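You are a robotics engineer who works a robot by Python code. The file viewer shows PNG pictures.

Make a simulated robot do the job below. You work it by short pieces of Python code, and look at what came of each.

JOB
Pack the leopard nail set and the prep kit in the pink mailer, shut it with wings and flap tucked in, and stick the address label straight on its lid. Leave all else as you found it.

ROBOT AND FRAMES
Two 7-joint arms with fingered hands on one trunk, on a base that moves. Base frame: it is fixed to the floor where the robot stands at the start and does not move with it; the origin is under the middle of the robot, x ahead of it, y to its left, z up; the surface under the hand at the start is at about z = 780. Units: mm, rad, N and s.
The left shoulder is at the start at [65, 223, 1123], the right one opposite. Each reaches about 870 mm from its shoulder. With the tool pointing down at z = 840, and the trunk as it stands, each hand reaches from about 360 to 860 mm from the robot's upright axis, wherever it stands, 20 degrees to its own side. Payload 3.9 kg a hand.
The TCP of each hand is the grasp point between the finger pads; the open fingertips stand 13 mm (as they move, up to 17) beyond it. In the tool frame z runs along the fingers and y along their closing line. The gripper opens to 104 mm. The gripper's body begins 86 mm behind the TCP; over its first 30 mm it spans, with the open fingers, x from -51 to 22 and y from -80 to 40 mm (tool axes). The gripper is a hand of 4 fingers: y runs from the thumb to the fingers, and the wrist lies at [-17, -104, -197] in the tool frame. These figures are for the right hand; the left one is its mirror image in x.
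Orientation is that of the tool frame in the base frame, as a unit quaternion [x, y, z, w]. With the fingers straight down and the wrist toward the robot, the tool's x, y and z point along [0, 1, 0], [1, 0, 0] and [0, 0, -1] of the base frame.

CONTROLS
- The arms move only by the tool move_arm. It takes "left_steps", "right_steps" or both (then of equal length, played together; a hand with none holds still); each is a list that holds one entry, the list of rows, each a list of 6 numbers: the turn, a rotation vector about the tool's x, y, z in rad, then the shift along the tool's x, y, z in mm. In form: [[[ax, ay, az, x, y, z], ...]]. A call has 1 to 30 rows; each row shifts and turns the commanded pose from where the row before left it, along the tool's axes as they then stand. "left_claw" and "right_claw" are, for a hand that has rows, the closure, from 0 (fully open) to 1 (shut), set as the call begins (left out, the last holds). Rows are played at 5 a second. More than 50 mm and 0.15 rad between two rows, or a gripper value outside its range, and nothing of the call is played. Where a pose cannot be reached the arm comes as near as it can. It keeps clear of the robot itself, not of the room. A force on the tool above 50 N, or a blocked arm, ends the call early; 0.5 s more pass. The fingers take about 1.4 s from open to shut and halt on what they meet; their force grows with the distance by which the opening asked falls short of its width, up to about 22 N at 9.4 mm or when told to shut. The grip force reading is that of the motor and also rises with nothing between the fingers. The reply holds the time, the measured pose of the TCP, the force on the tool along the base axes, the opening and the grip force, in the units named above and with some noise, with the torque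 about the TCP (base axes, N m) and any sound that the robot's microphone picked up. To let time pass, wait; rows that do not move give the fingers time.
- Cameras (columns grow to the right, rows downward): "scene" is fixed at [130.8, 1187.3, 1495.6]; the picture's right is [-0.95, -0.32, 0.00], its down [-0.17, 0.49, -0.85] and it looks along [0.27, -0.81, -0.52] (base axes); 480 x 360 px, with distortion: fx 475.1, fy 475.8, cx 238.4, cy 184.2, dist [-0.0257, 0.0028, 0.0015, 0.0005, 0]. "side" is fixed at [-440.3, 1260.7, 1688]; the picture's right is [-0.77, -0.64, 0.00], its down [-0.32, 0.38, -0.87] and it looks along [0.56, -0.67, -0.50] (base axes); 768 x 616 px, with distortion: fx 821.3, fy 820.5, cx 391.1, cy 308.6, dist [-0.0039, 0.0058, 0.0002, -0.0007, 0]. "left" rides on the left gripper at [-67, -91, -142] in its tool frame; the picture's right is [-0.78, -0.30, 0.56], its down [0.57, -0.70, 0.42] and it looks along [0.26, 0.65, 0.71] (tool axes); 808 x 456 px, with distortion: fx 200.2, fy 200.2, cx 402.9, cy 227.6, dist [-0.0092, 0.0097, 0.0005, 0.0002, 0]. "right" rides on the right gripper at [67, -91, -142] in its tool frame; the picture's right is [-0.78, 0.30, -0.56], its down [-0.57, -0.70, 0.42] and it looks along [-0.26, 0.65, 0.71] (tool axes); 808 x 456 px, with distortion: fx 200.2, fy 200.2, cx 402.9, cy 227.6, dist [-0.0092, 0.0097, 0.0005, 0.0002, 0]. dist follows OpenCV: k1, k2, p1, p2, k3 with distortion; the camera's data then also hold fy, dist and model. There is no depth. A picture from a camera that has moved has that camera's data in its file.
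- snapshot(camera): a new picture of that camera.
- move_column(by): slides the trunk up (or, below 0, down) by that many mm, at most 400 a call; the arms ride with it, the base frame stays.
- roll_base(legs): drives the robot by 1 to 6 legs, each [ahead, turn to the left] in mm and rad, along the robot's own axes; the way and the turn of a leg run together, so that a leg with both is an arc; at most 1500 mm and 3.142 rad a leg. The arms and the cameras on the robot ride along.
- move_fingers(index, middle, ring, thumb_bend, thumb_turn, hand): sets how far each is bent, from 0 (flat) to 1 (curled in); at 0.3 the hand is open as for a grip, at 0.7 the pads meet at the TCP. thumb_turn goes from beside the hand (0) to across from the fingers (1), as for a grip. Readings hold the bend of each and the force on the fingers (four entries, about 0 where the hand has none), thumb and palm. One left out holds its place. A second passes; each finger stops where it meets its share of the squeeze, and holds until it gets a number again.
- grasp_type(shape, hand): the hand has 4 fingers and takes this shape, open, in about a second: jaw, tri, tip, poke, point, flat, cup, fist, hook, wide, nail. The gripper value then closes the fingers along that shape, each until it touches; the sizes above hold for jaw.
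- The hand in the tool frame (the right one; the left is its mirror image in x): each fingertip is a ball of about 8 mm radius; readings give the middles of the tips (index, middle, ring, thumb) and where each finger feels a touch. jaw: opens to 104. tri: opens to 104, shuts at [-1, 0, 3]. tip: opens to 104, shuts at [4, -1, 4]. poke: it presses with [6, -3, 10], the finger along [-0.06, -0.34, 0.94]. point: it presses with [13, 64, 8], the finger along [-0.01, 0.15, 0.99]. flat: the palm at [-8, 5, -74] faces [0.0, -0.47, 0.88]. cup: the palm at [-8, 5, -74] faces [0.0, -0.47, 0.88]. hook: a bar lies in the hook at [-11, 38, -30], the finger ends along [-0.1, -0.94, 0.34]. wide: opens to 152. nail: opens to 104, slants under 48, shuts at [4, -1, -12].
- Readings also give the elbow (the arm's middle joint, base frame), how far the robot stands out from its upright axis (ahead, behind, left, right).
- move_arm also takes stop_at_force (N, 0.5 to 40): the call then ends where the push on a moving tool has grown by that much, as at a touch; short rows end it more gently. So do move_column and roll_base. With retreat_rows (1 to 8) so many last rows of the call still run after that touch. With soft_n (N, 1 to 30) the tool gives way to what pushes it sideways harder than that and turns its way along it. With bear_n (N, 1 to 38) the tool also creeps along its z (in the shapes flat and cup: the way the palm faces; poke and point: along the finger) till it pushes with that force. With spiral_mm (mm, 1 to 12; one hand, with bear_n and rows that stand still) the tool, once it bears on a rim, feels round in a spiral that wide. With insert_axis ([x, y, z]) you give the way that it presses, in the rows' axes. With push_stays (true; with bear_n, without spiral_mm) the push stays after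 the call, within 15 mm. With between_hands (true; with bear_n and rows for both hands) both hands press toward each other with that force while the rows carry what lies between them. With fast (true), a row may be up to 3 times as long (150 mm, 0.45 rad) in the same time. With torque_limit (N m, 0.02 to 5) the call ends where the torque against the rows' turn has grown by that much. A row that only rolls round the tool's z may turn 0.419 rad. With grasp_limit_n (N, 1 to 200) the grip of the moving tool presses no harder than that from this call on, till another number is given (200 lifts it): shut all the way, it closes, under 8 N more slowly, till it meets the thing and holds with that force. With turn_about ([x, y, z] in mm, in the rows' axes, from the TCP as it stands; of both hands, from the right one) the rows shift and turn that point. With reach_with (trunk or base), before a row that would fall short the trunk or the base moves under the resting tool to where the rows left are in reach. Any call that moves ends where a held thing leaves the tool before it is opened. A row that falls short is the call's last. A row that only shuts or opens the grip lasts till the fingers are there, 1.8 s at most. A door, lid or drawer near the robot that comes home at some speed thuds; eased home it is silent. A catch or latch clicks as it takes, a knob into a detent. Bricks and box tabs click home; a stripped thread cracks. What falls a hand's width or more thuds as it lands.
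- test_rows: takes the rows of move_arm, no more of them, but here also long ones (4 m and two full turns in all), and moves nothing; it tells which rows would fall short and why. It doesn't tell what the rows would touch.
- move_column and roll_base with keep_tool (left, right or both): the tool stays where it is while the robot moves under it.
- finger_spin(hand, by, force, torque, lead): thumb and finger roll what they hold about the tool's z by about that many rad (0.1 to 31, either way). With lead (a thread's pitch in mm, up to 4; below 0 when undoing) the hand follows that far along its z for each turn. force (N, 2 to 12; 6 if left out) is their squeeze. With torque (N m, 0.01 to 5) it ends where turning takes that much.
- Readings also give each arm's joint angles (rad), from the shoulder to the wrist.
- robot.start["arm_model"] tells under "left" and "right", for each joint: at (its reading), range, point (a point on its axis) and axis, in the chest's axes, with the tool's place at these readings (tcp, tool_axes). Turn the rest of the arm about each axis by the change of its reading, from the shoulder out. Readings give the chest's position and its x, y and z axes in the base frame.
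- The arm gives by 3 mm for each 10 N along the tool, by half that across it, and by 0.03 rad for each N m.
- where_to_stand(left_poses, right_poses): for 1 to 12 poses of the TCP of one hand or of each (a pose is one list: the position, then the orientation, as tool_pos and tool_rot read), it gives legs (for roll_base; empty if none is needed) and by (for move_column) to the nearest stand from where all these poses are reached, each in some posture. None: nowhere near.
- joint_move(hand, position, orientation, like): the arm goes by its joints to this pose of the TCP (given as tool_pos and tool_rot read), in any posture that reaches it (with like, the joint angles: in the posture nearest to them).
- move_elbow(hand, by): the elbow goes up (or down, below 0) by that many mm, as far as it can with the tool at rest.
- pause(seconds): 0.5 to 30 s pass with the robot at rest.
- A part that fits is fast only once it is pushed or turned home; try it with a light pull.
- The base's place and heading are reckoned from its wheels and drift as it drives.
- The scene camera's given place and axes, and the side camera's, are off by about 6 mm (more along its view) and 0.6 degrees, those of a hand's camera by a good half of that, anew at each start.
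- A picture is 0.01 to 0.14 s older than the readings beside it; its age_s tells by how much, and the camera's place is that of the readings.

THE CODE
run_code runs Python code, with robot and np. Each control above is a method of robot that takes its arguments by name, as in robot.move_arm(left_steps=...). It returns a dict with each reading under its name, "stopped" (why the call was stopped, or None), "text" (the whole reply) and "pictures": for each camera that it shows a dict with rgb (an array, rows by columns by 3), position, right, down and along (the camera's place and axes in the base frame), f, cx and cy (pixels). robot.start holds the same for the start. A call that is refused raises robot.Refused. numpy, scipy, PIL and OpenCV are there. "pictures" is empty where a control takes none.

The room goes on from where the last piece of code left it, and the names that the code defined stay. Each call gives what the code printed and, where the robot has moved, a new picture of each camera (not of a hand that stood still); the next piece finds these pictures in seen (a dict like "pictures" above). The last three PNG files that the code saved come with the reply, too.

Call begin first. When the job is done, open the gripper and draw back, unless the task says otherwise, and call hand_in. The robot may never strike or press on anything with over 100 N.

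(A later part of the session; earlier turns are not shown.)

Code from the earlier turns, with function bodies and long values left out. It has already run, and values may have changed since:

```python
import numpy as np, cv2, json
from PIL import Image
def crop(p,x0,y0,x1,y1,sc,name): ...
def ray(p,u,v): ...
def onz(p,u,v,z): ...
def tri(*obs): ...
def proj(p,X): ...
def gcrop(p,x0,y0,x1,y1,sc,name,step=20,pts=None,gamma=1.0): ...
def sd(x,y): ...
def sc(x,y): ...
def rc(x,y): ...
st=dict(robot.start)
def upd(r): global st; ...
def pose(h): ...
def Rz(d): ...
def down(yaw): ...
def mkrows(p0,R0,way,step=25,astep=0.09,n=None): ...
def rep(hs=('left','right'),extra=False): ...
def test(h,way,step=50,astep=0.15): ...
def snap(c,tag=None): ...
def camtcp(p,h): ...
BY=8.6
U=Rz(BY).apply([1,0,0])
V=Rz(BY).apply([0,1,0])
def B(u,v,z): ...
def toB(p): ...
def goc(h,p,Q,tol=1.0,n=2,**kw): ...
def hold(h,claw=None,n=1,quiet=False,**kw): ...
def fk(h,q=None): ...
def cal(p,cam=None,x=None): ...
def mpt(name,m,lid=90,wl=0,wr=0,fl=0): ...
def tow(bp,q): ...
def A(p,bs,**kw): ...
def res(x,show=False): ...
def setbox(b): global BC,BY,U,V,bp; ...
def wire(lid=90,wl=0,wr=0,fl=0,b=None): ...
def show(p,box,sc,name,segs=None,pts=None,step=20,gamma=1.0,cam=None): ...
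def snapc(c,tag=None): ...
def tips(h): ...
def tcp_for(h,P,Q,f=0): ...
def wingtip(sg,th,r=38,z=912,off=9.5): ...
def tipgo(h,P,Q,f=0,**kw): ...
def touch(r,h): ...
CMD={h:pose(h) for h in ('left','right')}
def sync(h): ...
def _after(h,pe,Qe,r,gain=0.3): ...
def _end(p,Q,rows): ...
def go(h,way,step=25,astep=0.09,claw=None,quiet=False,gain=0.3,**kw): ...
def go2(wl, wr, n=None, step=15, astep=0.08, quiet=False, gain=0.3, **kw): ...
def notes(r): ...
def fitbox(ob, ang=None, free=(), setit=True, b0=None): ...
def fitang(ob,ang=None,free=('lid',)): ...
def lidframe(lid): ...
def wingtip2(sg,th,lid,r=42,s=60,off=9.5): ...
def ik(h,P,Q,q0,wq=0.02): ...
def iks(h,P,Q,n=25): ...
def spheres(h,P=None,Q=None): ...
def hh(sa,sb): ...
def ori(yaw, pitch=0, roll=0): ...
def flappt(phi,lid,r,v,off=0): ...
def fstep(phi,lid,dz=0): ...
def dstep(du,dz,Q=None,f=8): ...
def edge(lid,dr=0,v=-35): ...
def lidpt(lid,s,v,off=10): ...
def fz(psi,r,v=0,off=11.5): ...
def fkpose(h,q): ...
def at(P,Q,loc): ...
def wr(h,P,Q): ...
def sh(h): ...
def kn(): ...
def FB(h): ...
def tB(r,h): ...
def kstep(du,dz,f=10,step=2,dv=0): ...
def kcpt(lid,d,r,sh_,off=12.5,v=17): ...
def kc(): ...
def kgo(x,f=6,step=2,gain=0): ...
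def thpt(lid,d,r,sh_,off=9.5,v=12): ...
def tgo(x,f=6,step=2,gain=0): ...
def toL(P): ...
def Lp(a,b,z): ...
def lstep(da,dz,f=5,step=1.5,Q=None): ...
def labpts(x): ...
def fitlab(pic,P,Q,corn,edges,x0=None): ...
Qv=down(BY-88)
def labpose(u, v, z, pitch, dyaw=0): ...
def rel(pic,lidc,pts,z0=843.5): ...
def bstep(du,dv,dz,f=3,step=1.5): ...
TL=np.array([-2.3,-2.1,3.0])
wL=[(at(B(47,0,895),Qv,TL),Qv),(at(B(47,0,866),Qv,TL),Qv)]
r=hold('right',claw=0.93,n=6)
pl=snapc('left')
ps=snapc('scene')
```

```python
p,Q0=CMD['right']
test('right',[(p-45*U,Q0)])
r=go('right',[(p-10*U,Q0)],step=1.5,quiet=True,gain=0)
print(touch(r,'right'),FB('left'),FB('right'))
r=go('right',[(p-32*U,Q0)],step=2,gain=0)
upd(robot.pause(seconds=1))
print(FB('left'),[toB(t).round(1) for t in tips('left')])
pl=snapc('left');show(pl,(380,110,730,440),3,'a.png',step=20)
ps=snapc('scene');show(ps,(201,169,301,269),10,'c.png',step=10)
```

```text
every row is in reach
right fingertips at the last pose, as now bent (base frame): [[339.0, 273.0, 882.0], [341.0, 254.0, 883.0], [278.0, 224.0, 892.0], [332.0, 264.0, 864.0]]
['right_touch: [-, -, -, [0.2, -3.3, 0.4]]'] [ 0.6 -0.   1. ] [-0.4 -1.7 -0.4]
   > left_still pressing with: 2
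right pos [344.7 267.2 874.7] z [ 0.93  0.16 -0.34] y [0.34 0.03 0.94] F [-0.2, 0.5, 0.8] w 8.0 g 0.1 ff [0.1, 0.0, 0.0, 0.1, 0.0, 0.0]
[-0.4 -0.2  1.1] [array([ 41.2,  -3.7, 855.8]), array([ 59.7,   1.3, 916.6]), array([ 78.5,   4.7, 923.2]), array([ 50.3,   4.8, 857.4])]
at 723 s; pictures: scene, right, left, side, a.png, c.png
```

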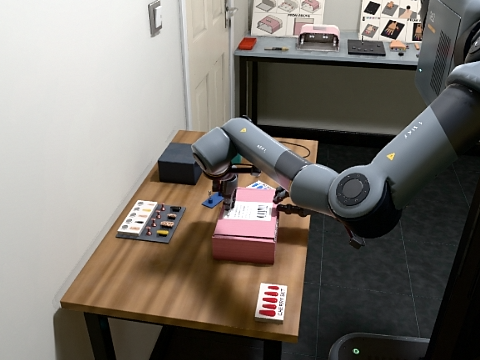

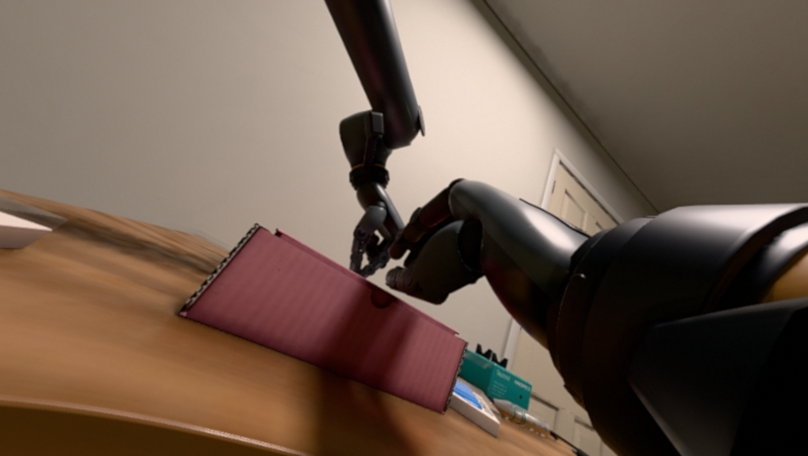

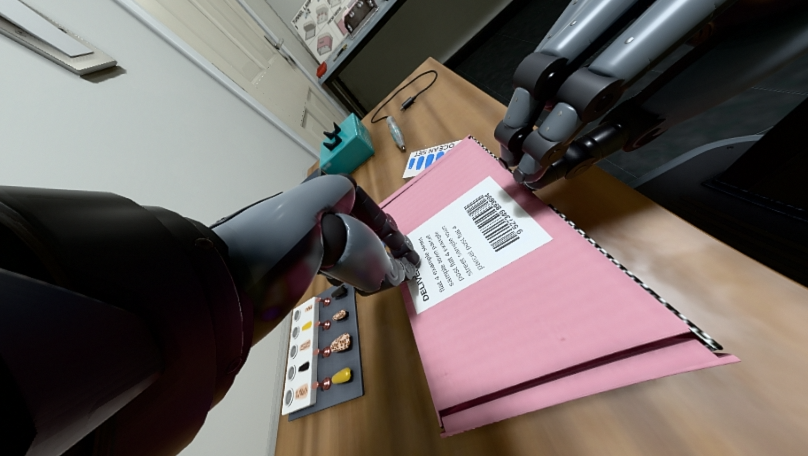

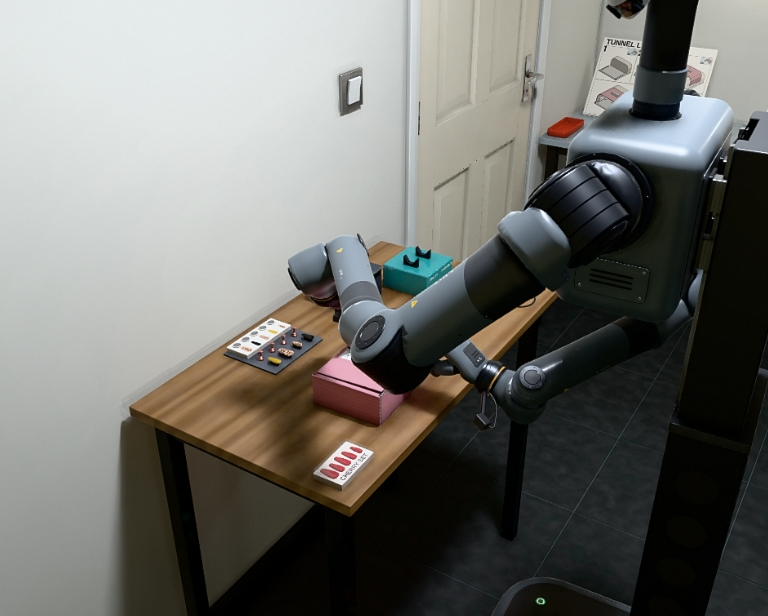

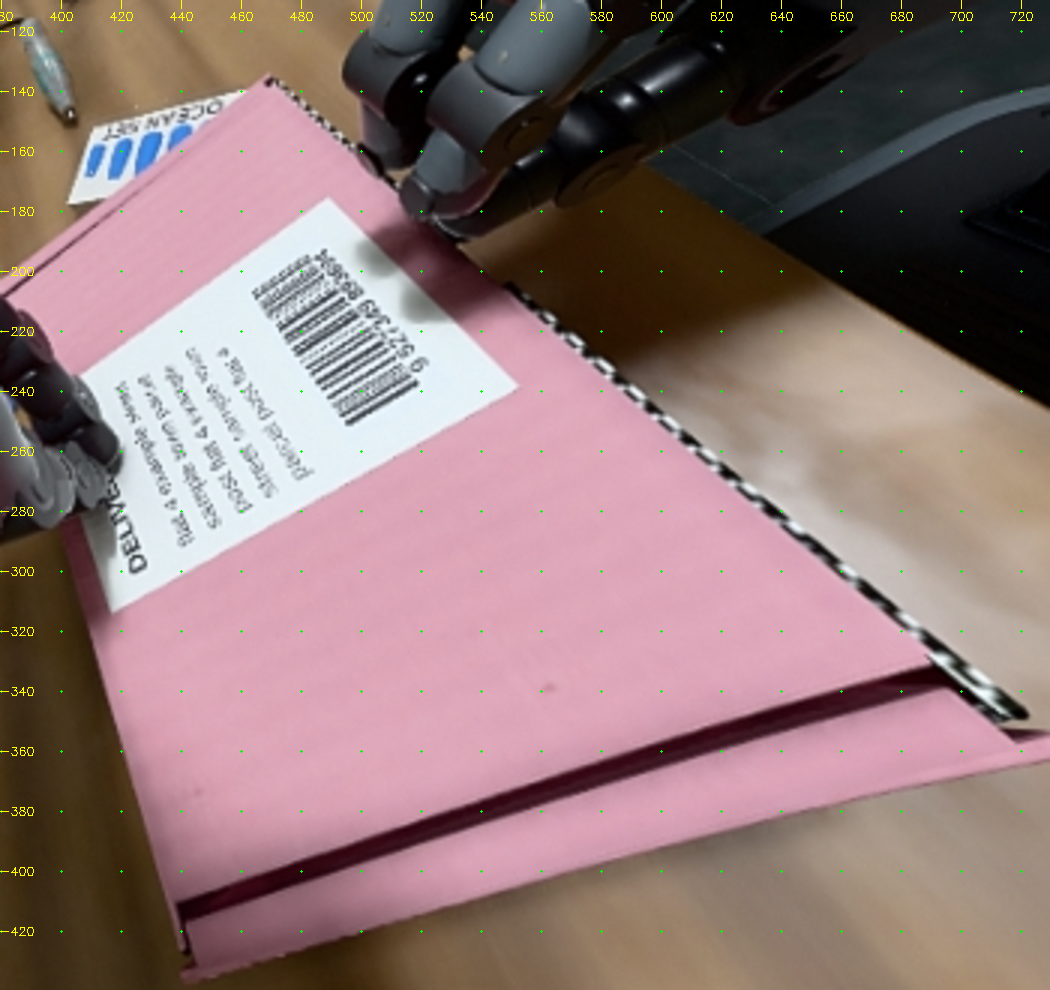

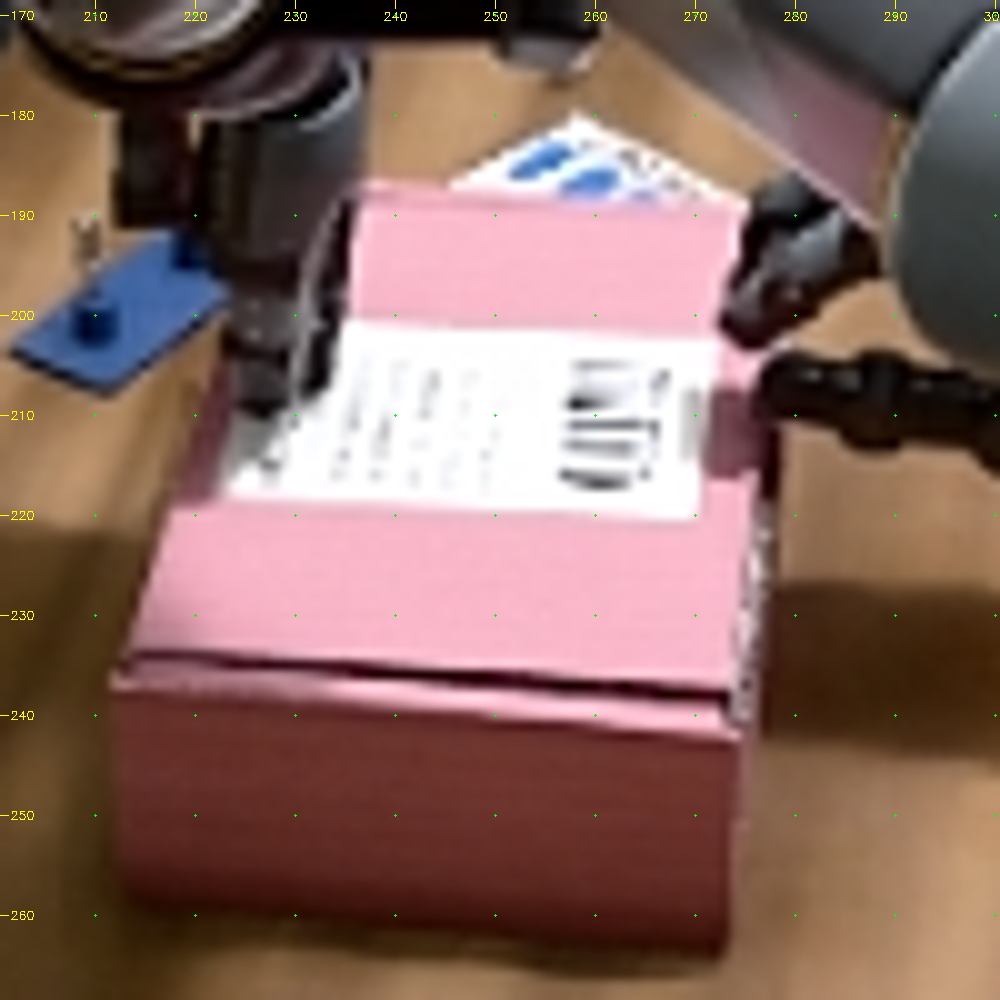

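```python
q=cal(pl)
def zl(u): return 843.5+(66-u)/132*2.5
rl=onz(q,438.7,410.3,843.5);fl=onz(q,690,328.7,846);fr=onz(q,469.5,138.5,846)
uu=rl-fl;uu[2]=0;l=np.linalg.norm(uu);uu/=l;vv=fl-fr;vv[2]=0;w=np.linalg.norm(vv);vv/=w
o=(fl+fr)/2+uu*l/2;A=np.linalg.inv(np.array([uu[:2],vv[:2]]).T)
print(l,w,np.degrees(np.arccos(uu@vv)))
c={k:A@(onz(q,*uv,z)-o)[:2] for k,(uv,z) in dict(fL=((417,314),844.2),nL=((552.5,238.5),846.3),nR=((489.3,175),846.3)).items()}
print({k:v.round(1) for k,v in c.items()})
d=c['fL']-c['nL'];e=c['nL']-c['nR'];print('yaw',np.degrees(np.arctan2(d[1],d[0])),np.degrees(np.arctan2(-e[0],e[1])))
```

```text
133.11066939999102 195.58441804291346 90.3410737391409
{'fL': array([59.5, 38.1]), 'nL': array([-54.1,  36.6]), 'nR': array([-54.5, -39.6])}
yaw 0.7480587287396517 -0.2738159390266811
at 723 s; pictures: none, as the robot has not moved
```

```python
r=hold('left',n=15,bear_n=10)
print([l for l in r['text'].split('\n') if any(k in l for k in ('sound','heard','click','mean'))])
sync('left')
p,Q0=CMD['left']
r=go('left',[(p+[0,0,25],Qv)],step=6,quiet=True)
p,Q0=CMD['right']
wR=[(p+[0,0,60],ori(BY,64)),(B(-40,-150,960),ori(BY,60)),(np.array([520,0,965.]),ori(BY,55))]
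test('right',wR)
```

```text
> left_touch: [-, -, -, [-1.5, -7.0, 9.8]]
left pos [465.9 289.4 856.8] z [ 0.  0. -1.] y [ 0.22 -0.97 -0.  ] F [-1.1, 1.6, 9.5] w 0.1 g 8.3 ff [0.1, 0.0, 0.0, 0.1, 16.3, 0.1]
   tips [[-7.1, 2.1, 3.8], [11.4, -2.1, -57.0], [30.3, -4.8, -63.7], [2.3, -6.1, 2.2]] bend [0.71, 1.0, 1.0, 0.71, 1.0] q [0.667, 0.496, -0.881, 1.52, 1.246, -1.077, -0.759] elbow [147.8, 553.7, 1096.2]
['left_mean force: [-1.27, 1.31, 9.12]', 'right_mean force: [0.03, 0.04, -0.01]']
every row is in reach
right fingertips at the last pose, as now bent (base frame): [[527.0, 10.0, 971.0], [531.0, -9.0, 971.0], [478.0, -39.0, 989.0], [516.0, -1.0, 952.0]]
at 728 s; pictures: scene, left, side
```

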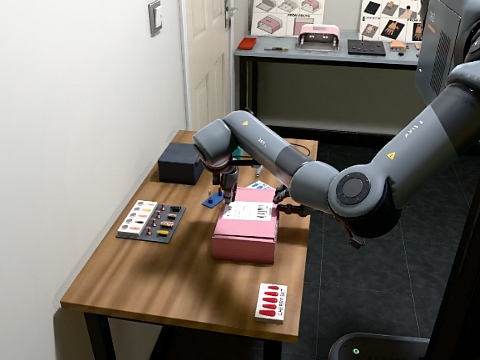

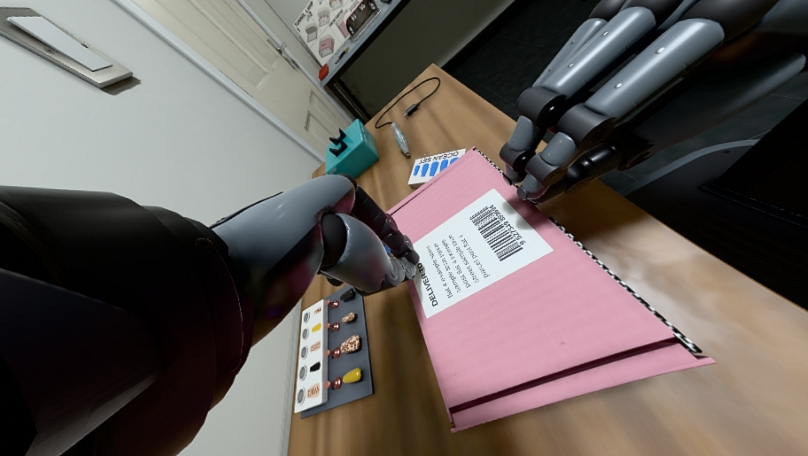

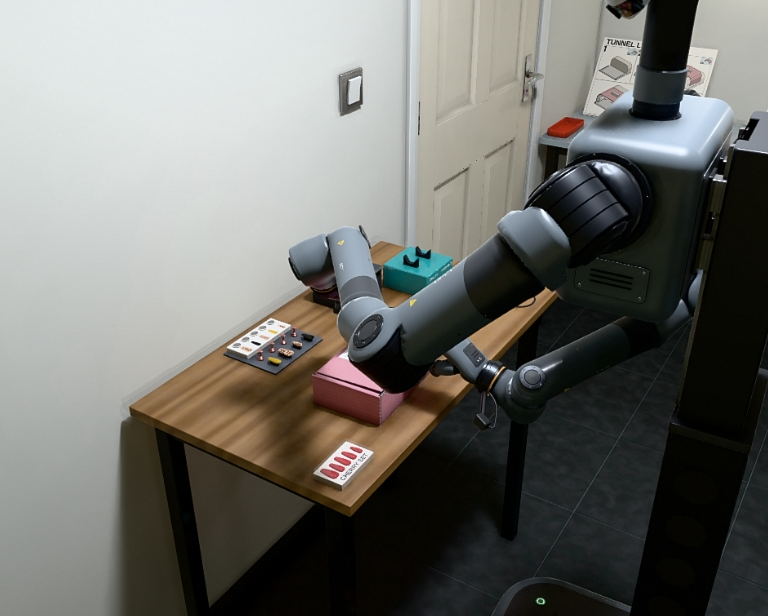

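```python
r=go('right',wR,step=20,astep=0.06)
CP=np.array([-3,-4,10.])
def press(u,v,F=9,n=12):
    go('left',[(at(B(u,v,862),Qv,CP),Qv)],step=15,quiet=True)
    r=go('left',[(at(B(u,v,850),Qv,CP),Qv)],step=4,quiet=True,gain=0)
    r=hold('left',n=n,bear_n=F,quiet=True)
    P,Q=pose('left');print((u,v),toB(P+Q.apply(CP)).round(1),'F',FB('left'),r['stopped'],[l for l in r['text'].split('\n') if any(k in l for k in ('sound','heard','click'))])
    sync('left');p,_=CMD['left']
    go('left',[(np.r_[p[:2],872],Qv)],step=5,quiet=True)
test('left',[(at(B(u,v,850),Qv,CP),Qv) for u,v in [(2,0),(-42,0),(-42,-24),(46,-24),(46,24),(-42,24)]])
press(2,0,10,16)
pl=snapc('left');show(pl,(300,110,730,456),2,'a.png',step=40)
```

```text
right pos [5.196e+02 2.000e-01 9.669e+02] z [ 0.81  0.15 -0.57] y [0.56 0.11 0.82] F [0.5, -0.7, 0.5] w 8.0 g 0.0 ff [0.0, 0.0, 0.0, 0.1, 0.0, 0.0]
every row is in reach
left fingertips at the last pose, as now bent (base frame): [[369.0, 292.0, 858.0], [385.0, 300.0, 918.0], [403.0, 307.0, 925.0], [376.0, 302.0, 860.0]]
(2, 0) [ 1.100e+00 -4.000e-01  8.459e+02] F [-0.3  2.3 10.6] None []
at 739 s; pictures: scene, right, left, side, a.png
```

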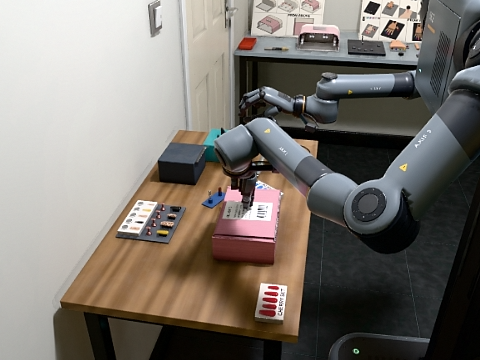

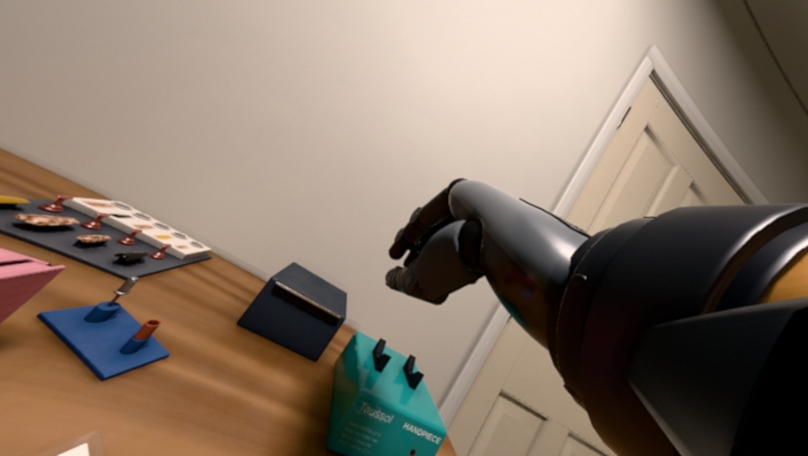

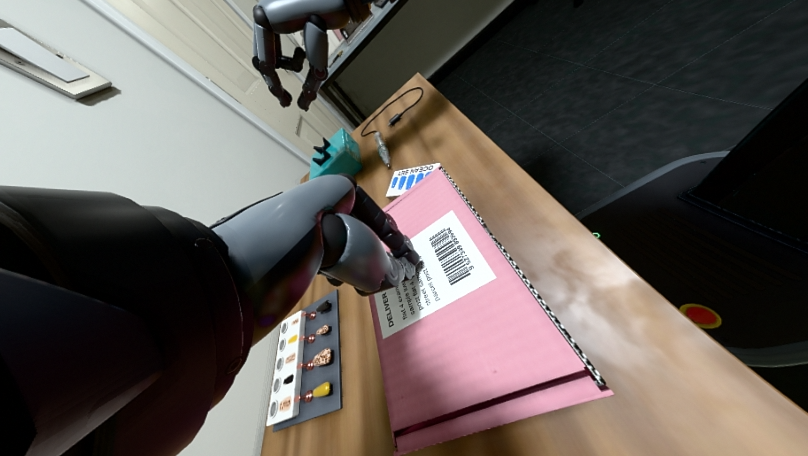

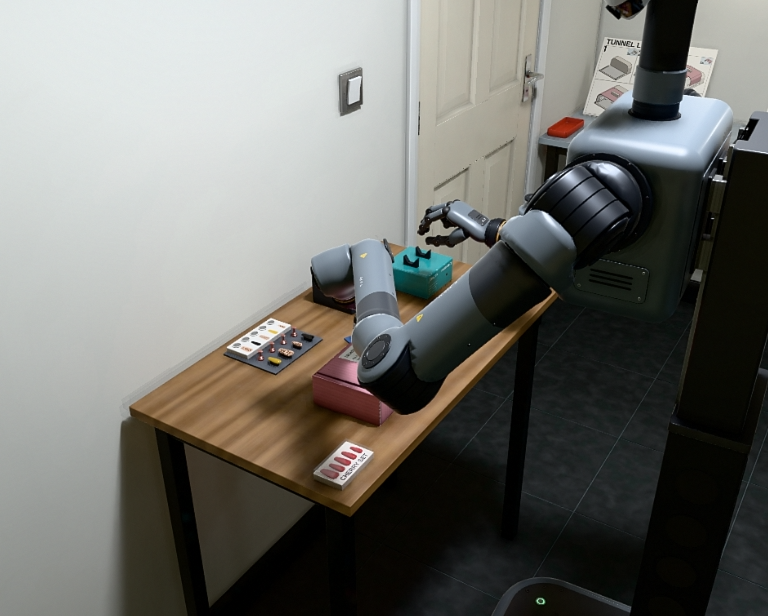

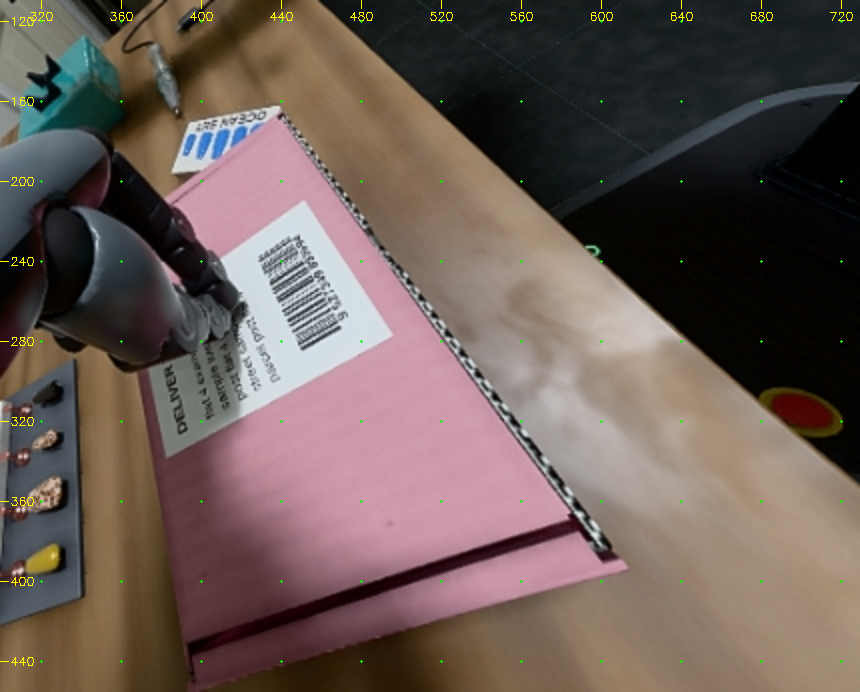

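```python
for u,v in [(-41,0),(-41,-25),(45,-25),(45,23),(-41,23)]:
    press(u,v,9,14)
pl=snapc('left');show(pl,(280,110,640,456),3,'a.png',step=40)
```

```text
(-41, 0) [-39.3   1.5 845.4] F [-1.6  2.2  8.4] None []
(-41, -25) [-41.6 -26.3 845. ] F [-1.7  1.6  8.9] None []
(45, -25) [ 47.4 -25.  848.1] F [-0.8  3.   8.5] None []
(45, 23) [ 42.9  22.9 848.3] F [-0.9  2.4  9.5] None []
(-41, 23) [-41.   22.9 844.7] F [-0.2  2.1  9.2] None []
at 770 s; pictures: scene, left, side, a.png
```

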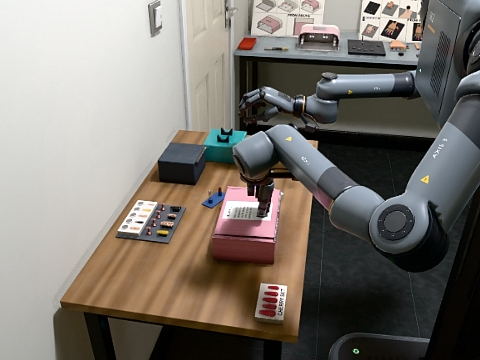

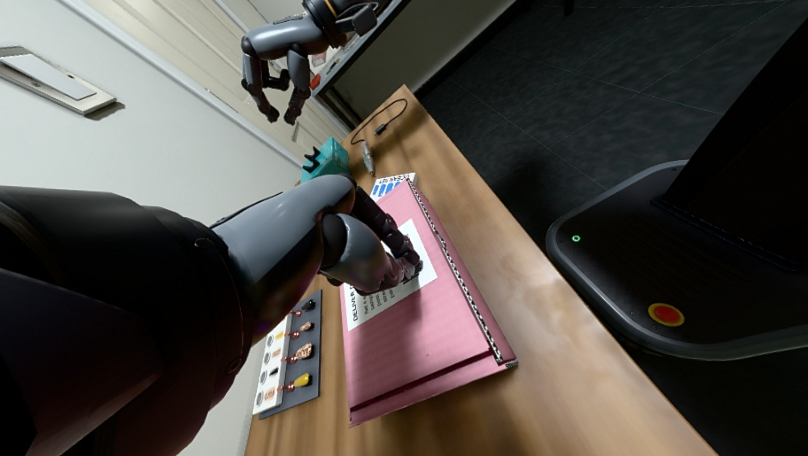

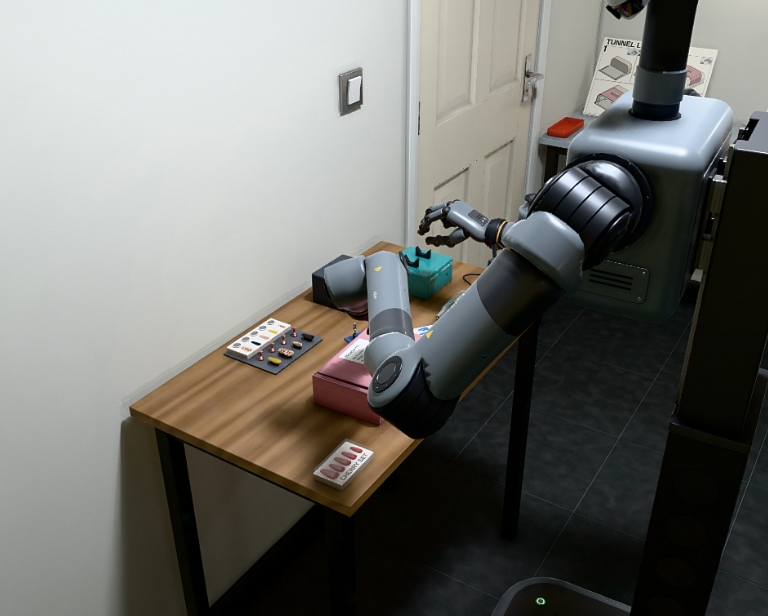

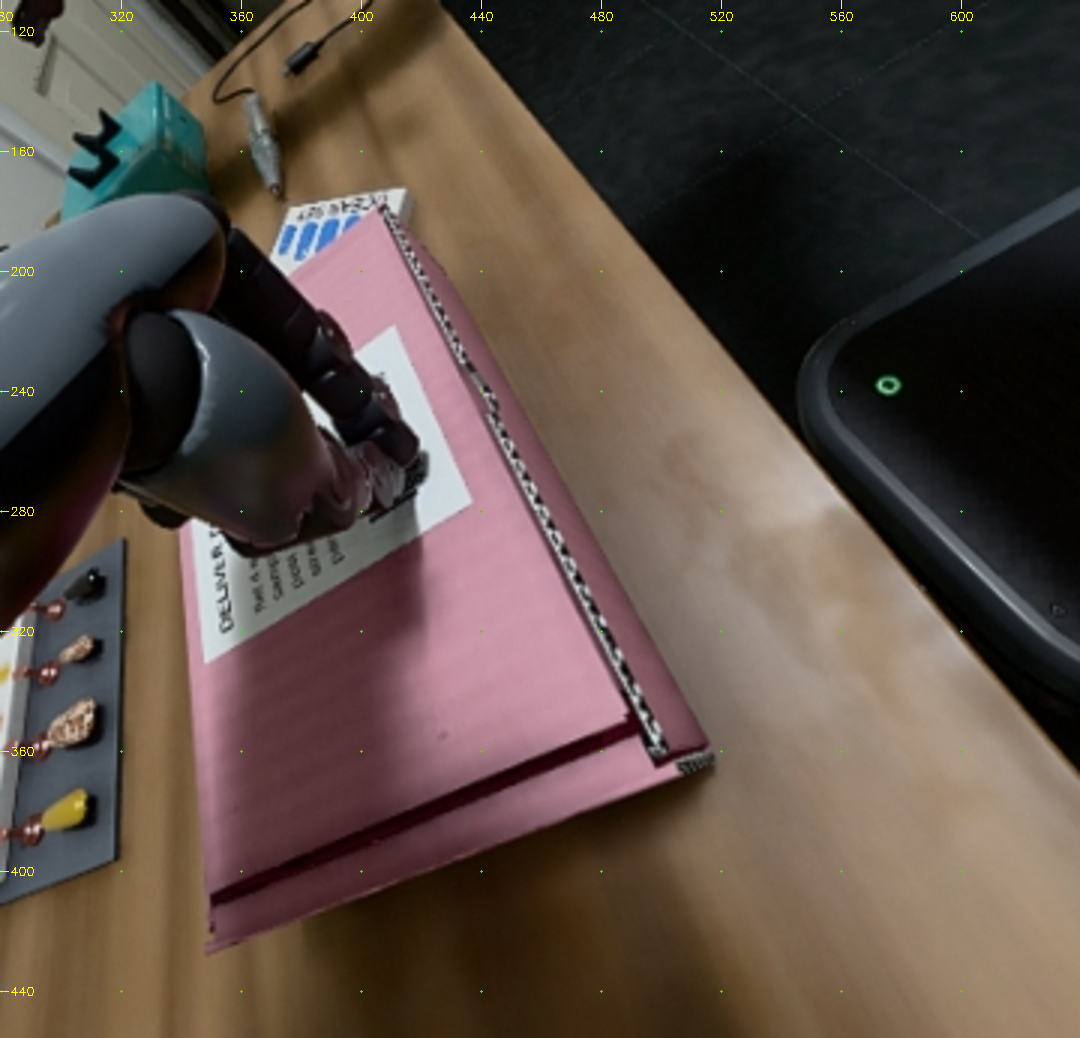

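```python
Qd=ori(BY-88,0,30);IC=np.array([-7.1,2.1,3.8])
wd=[(at(B(2,0,875),Qd,IC),Qd),(at(B(2,0,860),Qd,IC),Qd)]
test('left',wd)
r=go('left',wd,step=10,astep=0.06,quiet=True)
r=hold('left',n=15,bear_n=1.5,insert_axis=[float(x) for x in Qd.inv().apply([0,0,-1])])
print([toB(t).round(1) for t in tips('left')],tB(r,'left'),st['left_mean force'])
p0l=snapc('left');p0s=snapc('scene')
show(p0l,(280,110,700,456),2,'a.png',step=40)
```

```text
every row is in reach
left fingertips at the last pose, as now bent (base frame): [[418.0, 284.0, 860.0], [403.0, 283.0, 922.0], [415.0, 289.0, 938.0], [424.0, 291.0, 867.0]]
left pos [423.  283.8 863.4] z [ 0.48  0.11 -0.87] y [ 0.22 -0.97  0.01] F [0.5, 0.2, 0.7] w 0.1 g 7.6 ff [0.1, 0.0, 0.0, 0.0, 0.0, 0.1]
   tips [[-6.7, 0.6, 2.9], [11.4, -2.1, -57.0], [30.3, -4.8, -63.7], [2.9, -4.7, 1.6]] bend [0.71, 1.0, 1.0, 0.71, 1.0] q [0.311, 0.628, -0.967, 1.955, 0.487, -0.77, -0.597] elbow [41.9, 582.0, 1060.0]
[array([2.600e+00, 7.000e-01, 8.576e+02]), array([-11.5,   3.3, 918.5]), array([  1.5,   6.5, 933.7]), array([ 10.1,   6.3, 863.4])] [] [0.24, 0.24, 1.43]
at 776 s; pictures: scene, left, side, a.png
```

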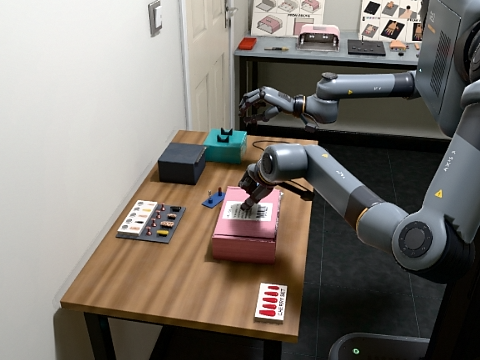

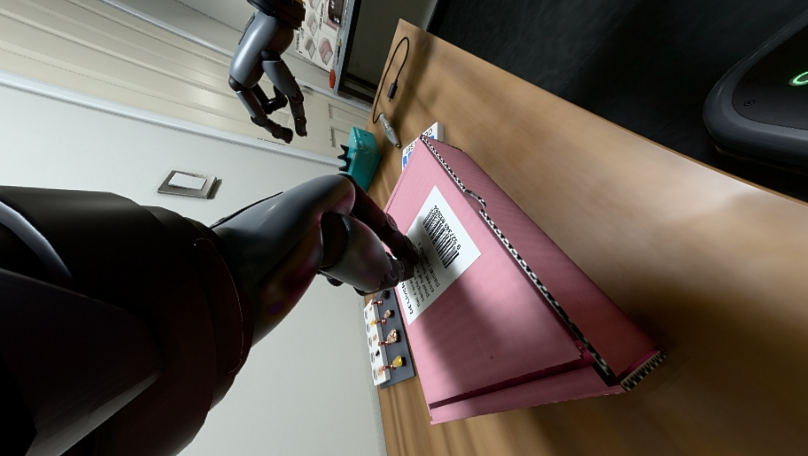

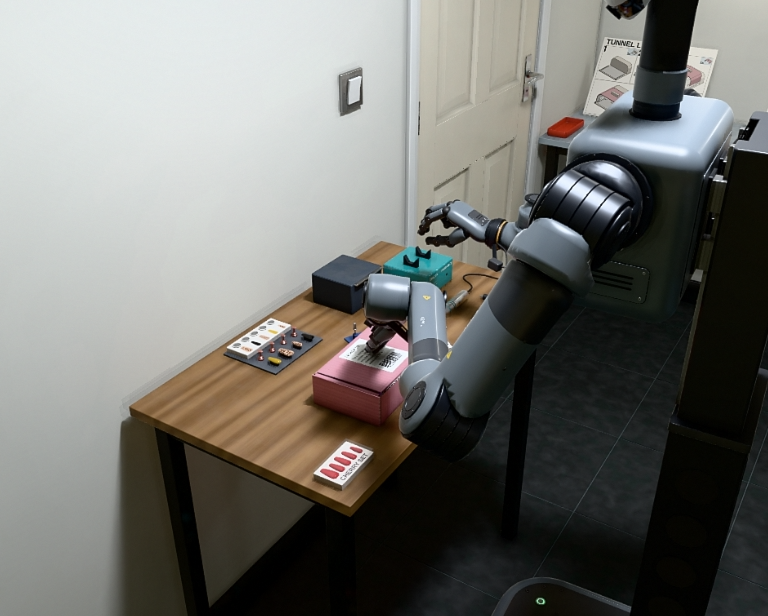

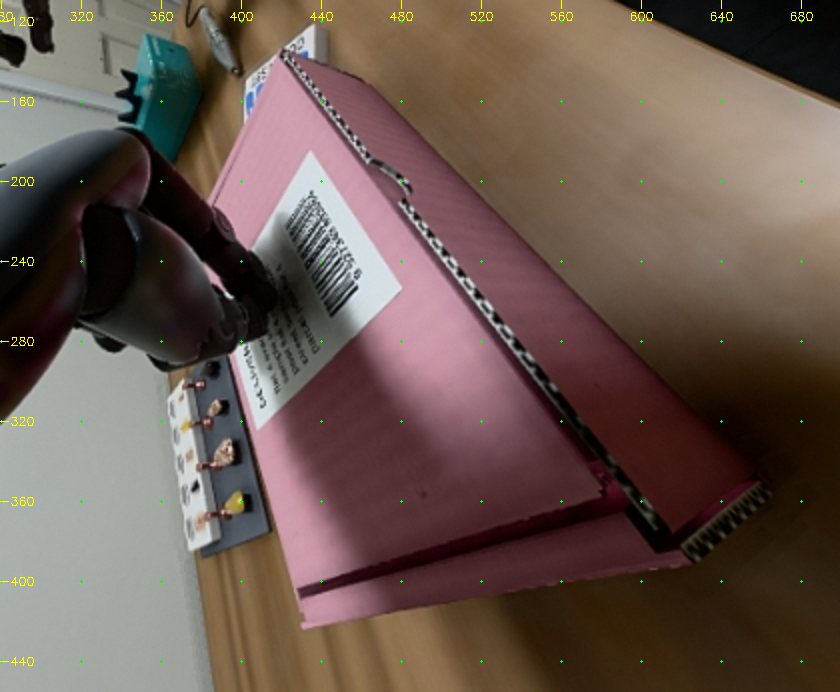

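```python
sync('left');p,Q0=CMD['left']
axz=[float(x) for x in Q0.inv().apply([0,0,-1])]
r=go('left',[(p+6*V,Q0,8),(p+6*V,Q0,3)],bear_n=1.5,insert_axis=axz,gain=0)
mf=np.array(st['left_mean force']);print(mf@U,mf@V,mf[2],[toB(t).round(1) for t in tips('left')][0])
p1l=snapc('left');p1s=snapc('scene')
def crop(p,b,s): return cv2.resize(np.ascontiguousarray(p['rgb'][b[1]:b[3],b[0]:b[2]]),None,fx=s,fy=s,interpolation=cv2.INTER_CUBIC)
Image.fromarray(np.hstack([crop(p0s,(203,180,288,270),7),crop(p1s,(203,180,288,270),7)])).save('a.png')
show(p0l,(385,170,525,380),5,'b.png',step=10);show(p1l,(385,170,525,380),5,'c.png',step=10)
```

```text
left pos [420.7 288.8 863. ] z [ 0.48  0.11 -0.87] y [ 0.22 -0.97  0.01] F [0.5, 0.0, 2.6] w 0.1 g 7.5 ff [0.0, 0.0, 0.1, 0.0, 0.0, 0.0]
0.4300371200714372 -0.6225496569436565 2.16 [  1.7   6.  856.7]
at 779 s; pictures: scene, left, side, a.png, b.png, c.png
```

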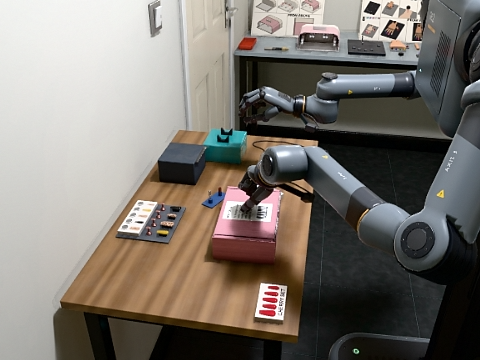

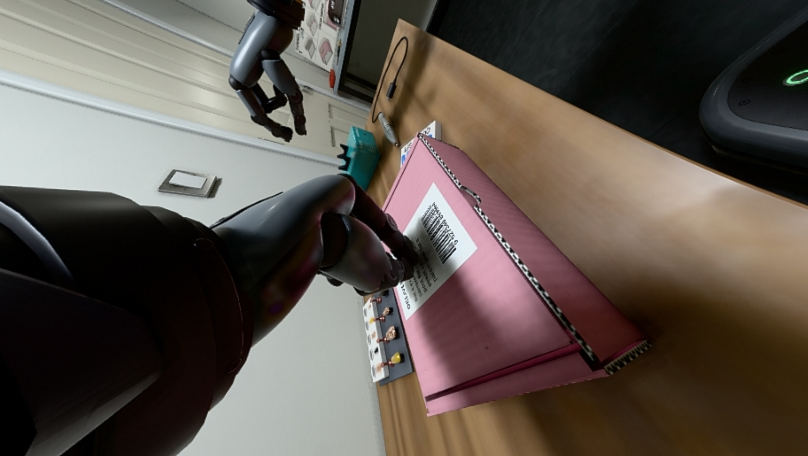

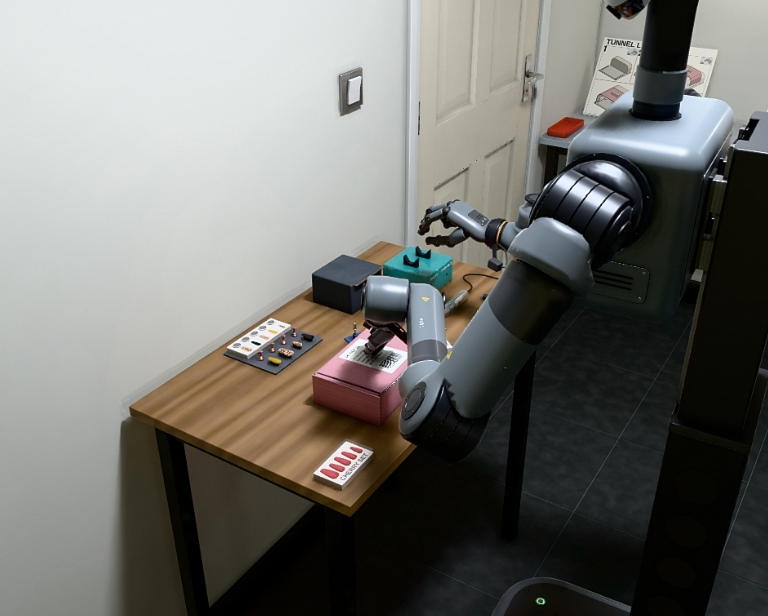

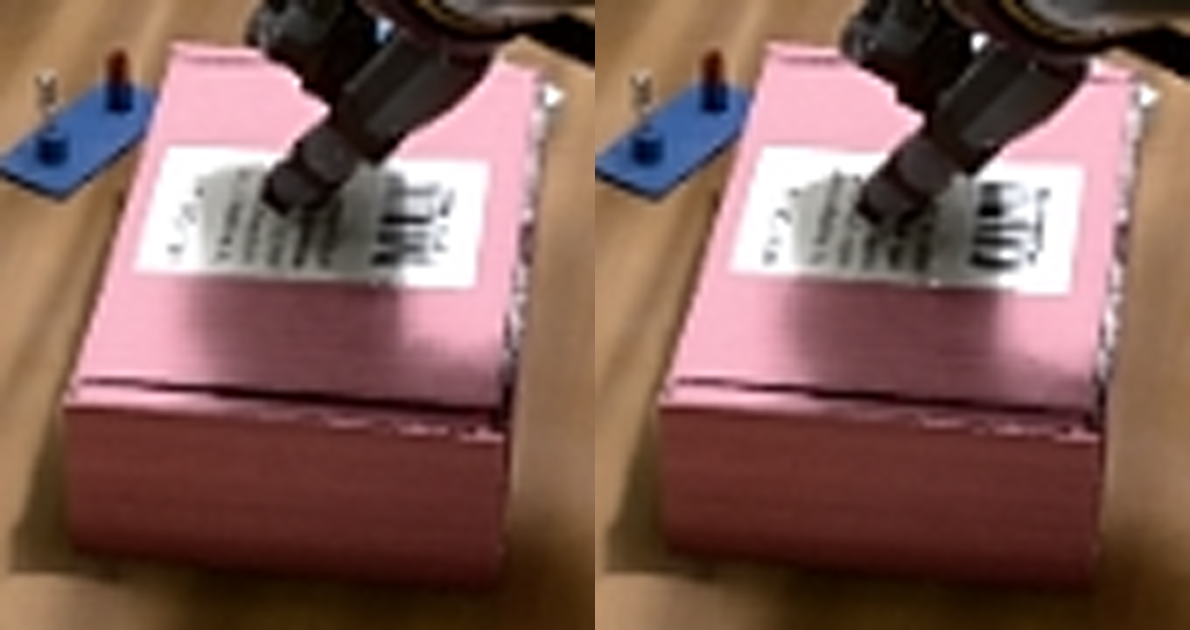

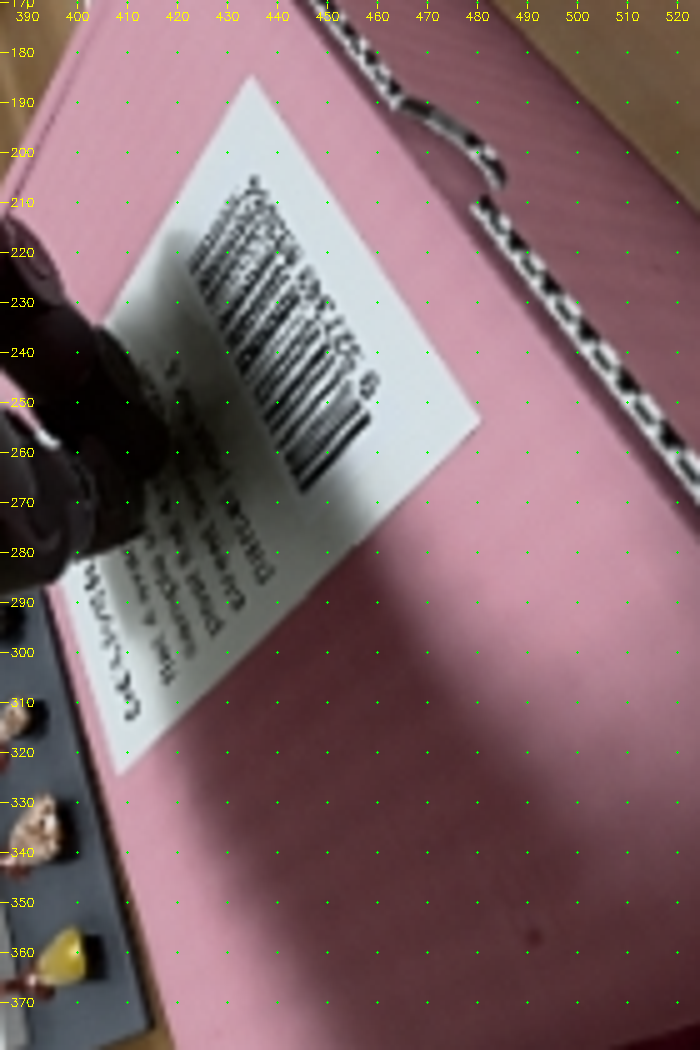

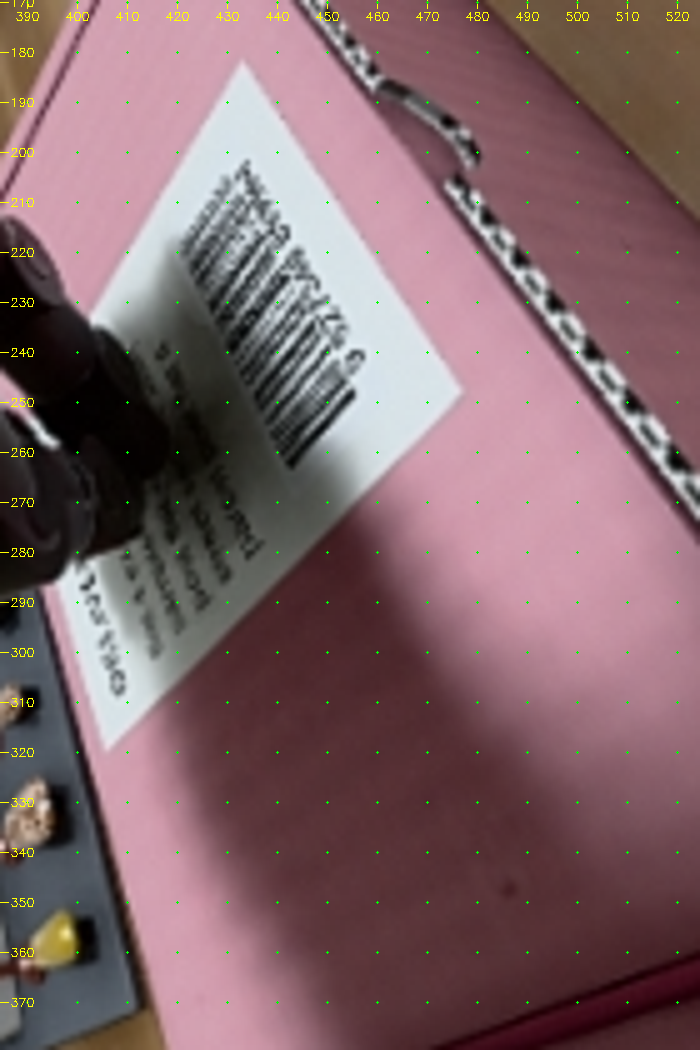

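```python
sync('left');p,Q0=CMD['left']
r=go('left',[(p+[0,0,15],Q0),(B(15,55,915),Qv)],step=10,astep=0.07,quiet=True)
r=upd(robot.grasp_type(shape='point',hand='left'))
hold('left',n=6,grasp_limit_n=200)
sync('left')
Qi=ori(BY-88,10)
for t in st['left_fingertips']: print(Qi.apply(t).round(1))
```

```text
left pos [421.8 338.7 913.7] z [-0. -0. -1.] y [ 0.22 -0.97  0.  ] F [-0.7, 0.8, 0.2] w 95.7 g 0.1 ff [0.0, 0.0, 0.0, 0.0, 0.0, 0.0]
   tips [[-12.6, 63.5, 0.2], [11.3, -7.4, -55.8], [29.5, -10.1, -60.8], [-17.9, 30.0, -26.5]] bend [0.29, 1.0, 1.0, 1.0, 0.88] q [0.585, 0.742, -0.796, 1.843, 1.33, -1.145, -0.682] elbow [107.7, 613.6, 1117.3]
[  1.7 -63.8  10.8]
[ 7.2 19.1 53.7]
[24.2 26.6 58.1]
[-11.9 -28.3  31.3]
at 784 s; pictures: scene, left, side
```

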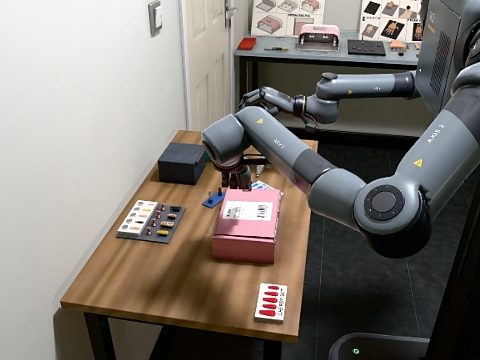

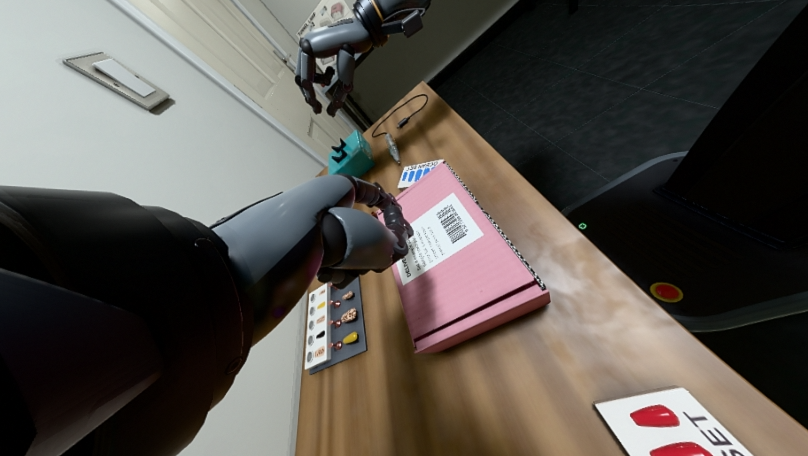

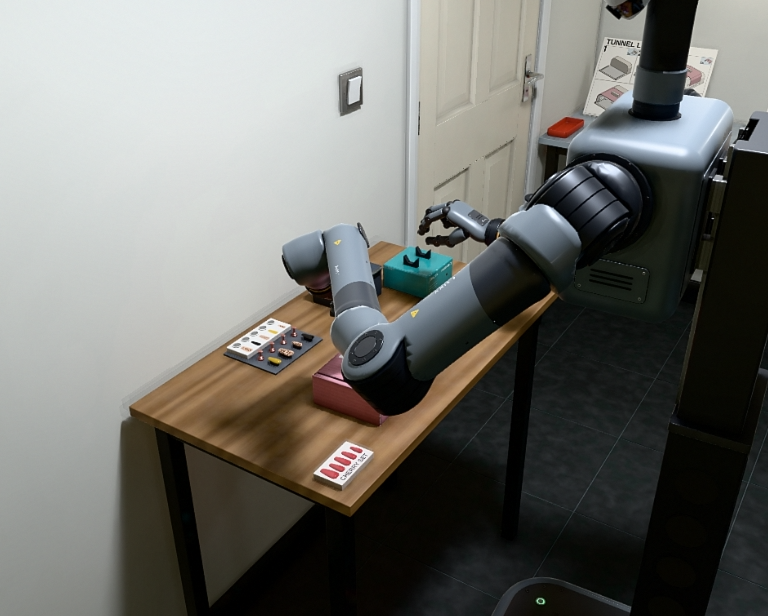

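```python
Qi=ori(BY-88,3);IP=np.array([-12.6,63.5,0.2])
r=go('left',[(at(B(2,-2,875),Qi,IP),Qi),(at(B(2,-2,859),Qi,IP),Qi)],step=8,quiet=True)
axz=[float(x) for x in Qi.inv().apply([0,0,-1])]
r=hold('left',n=15,bear_n=1.5,insert_axis=axz)
print([toB(t).round(1) for t in tips('left')][0],tB(r,'left'),st['left_mean force'])
p0l=snapc('left');p0s=snapc('scene');p0d=snapc('side')
sync('left');p,Q0=CMD['left']
r=go('left',[(p+7*V,Q0,9),(p+7*V,Q0,2)],bear_n=1.5,insert_axis=axz,gain=0)
mf=np.array(st['left_mean force']);print(mf@U,mf@V,mf[2],[toB(t).round(1) for t in tips('left')][0],tB(r,'left'))
p1l=snapc('left');p1s=snapc('scene');p1d=snapc('side')
Image.fromarray(np.hstack([crop(p0s,(203,180,288,270),7),crop(p1s,(203,180,288,270),7)])).save('a.png')
show(p0l,(380,140,640,370),4,'b.png',step=20);show(p1l,(380,140,640,370),4,'c.png',step=20)
```

```text
> left_touch: [[-13.4, 61.7, 7.0], -, -, -]
left pos [417.2 346.8 851.2] z [ 0.01 -0.05 -1.  ] y [ 0.23 -0.97  0.05] F [-0.4, 1.0, 1.8] w 0.0 g 0.2 ff [1.5, 0.0, 0.0, 0.0, 0.0, 0.0]
   tips [[-12.6, 63.5, 0.2], [11.3, -7.4, -55.8], [29.5, -10.1, -60.8], [-17.9, 30.0, -26.5]] bend [0.29, 1.0, 1.0, 1.0, 0.88] q [0.506, 0.703, -0.817, 1.723, 1.347, -1.038, -0.848] elbow [89.9, 600.8, 1099.6]
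[3.000e+00 6.000e-01 8.544e+02] [([-13.4, 61.7, 7.0], [2.1, 2.0, 847.6])] [0.03, 0.04, 0.69]
   > left_touch: [[-13.4, 61.8, 6.9], -, -, -]
left pos [414.1 353.6 850.7] z [ 0.01 -0.05 -1.  ] y [ 0.23 -0.97  0.05] F [0.6, -1.1, 1.2] w 0.0 g 0.0 ff [1.5, 0.0, 0.1, 0.0, 0.1, 0.0]
-0.06552065463407176 -0.7104273670237673 1.63 [  1.2   7.9 854. ] [([-13.4, 61.8, 6.9], [0.4, 9.2, 847.2])]
at 792 s; pictures: scene, left, side, a.png, b.png, c.png
```

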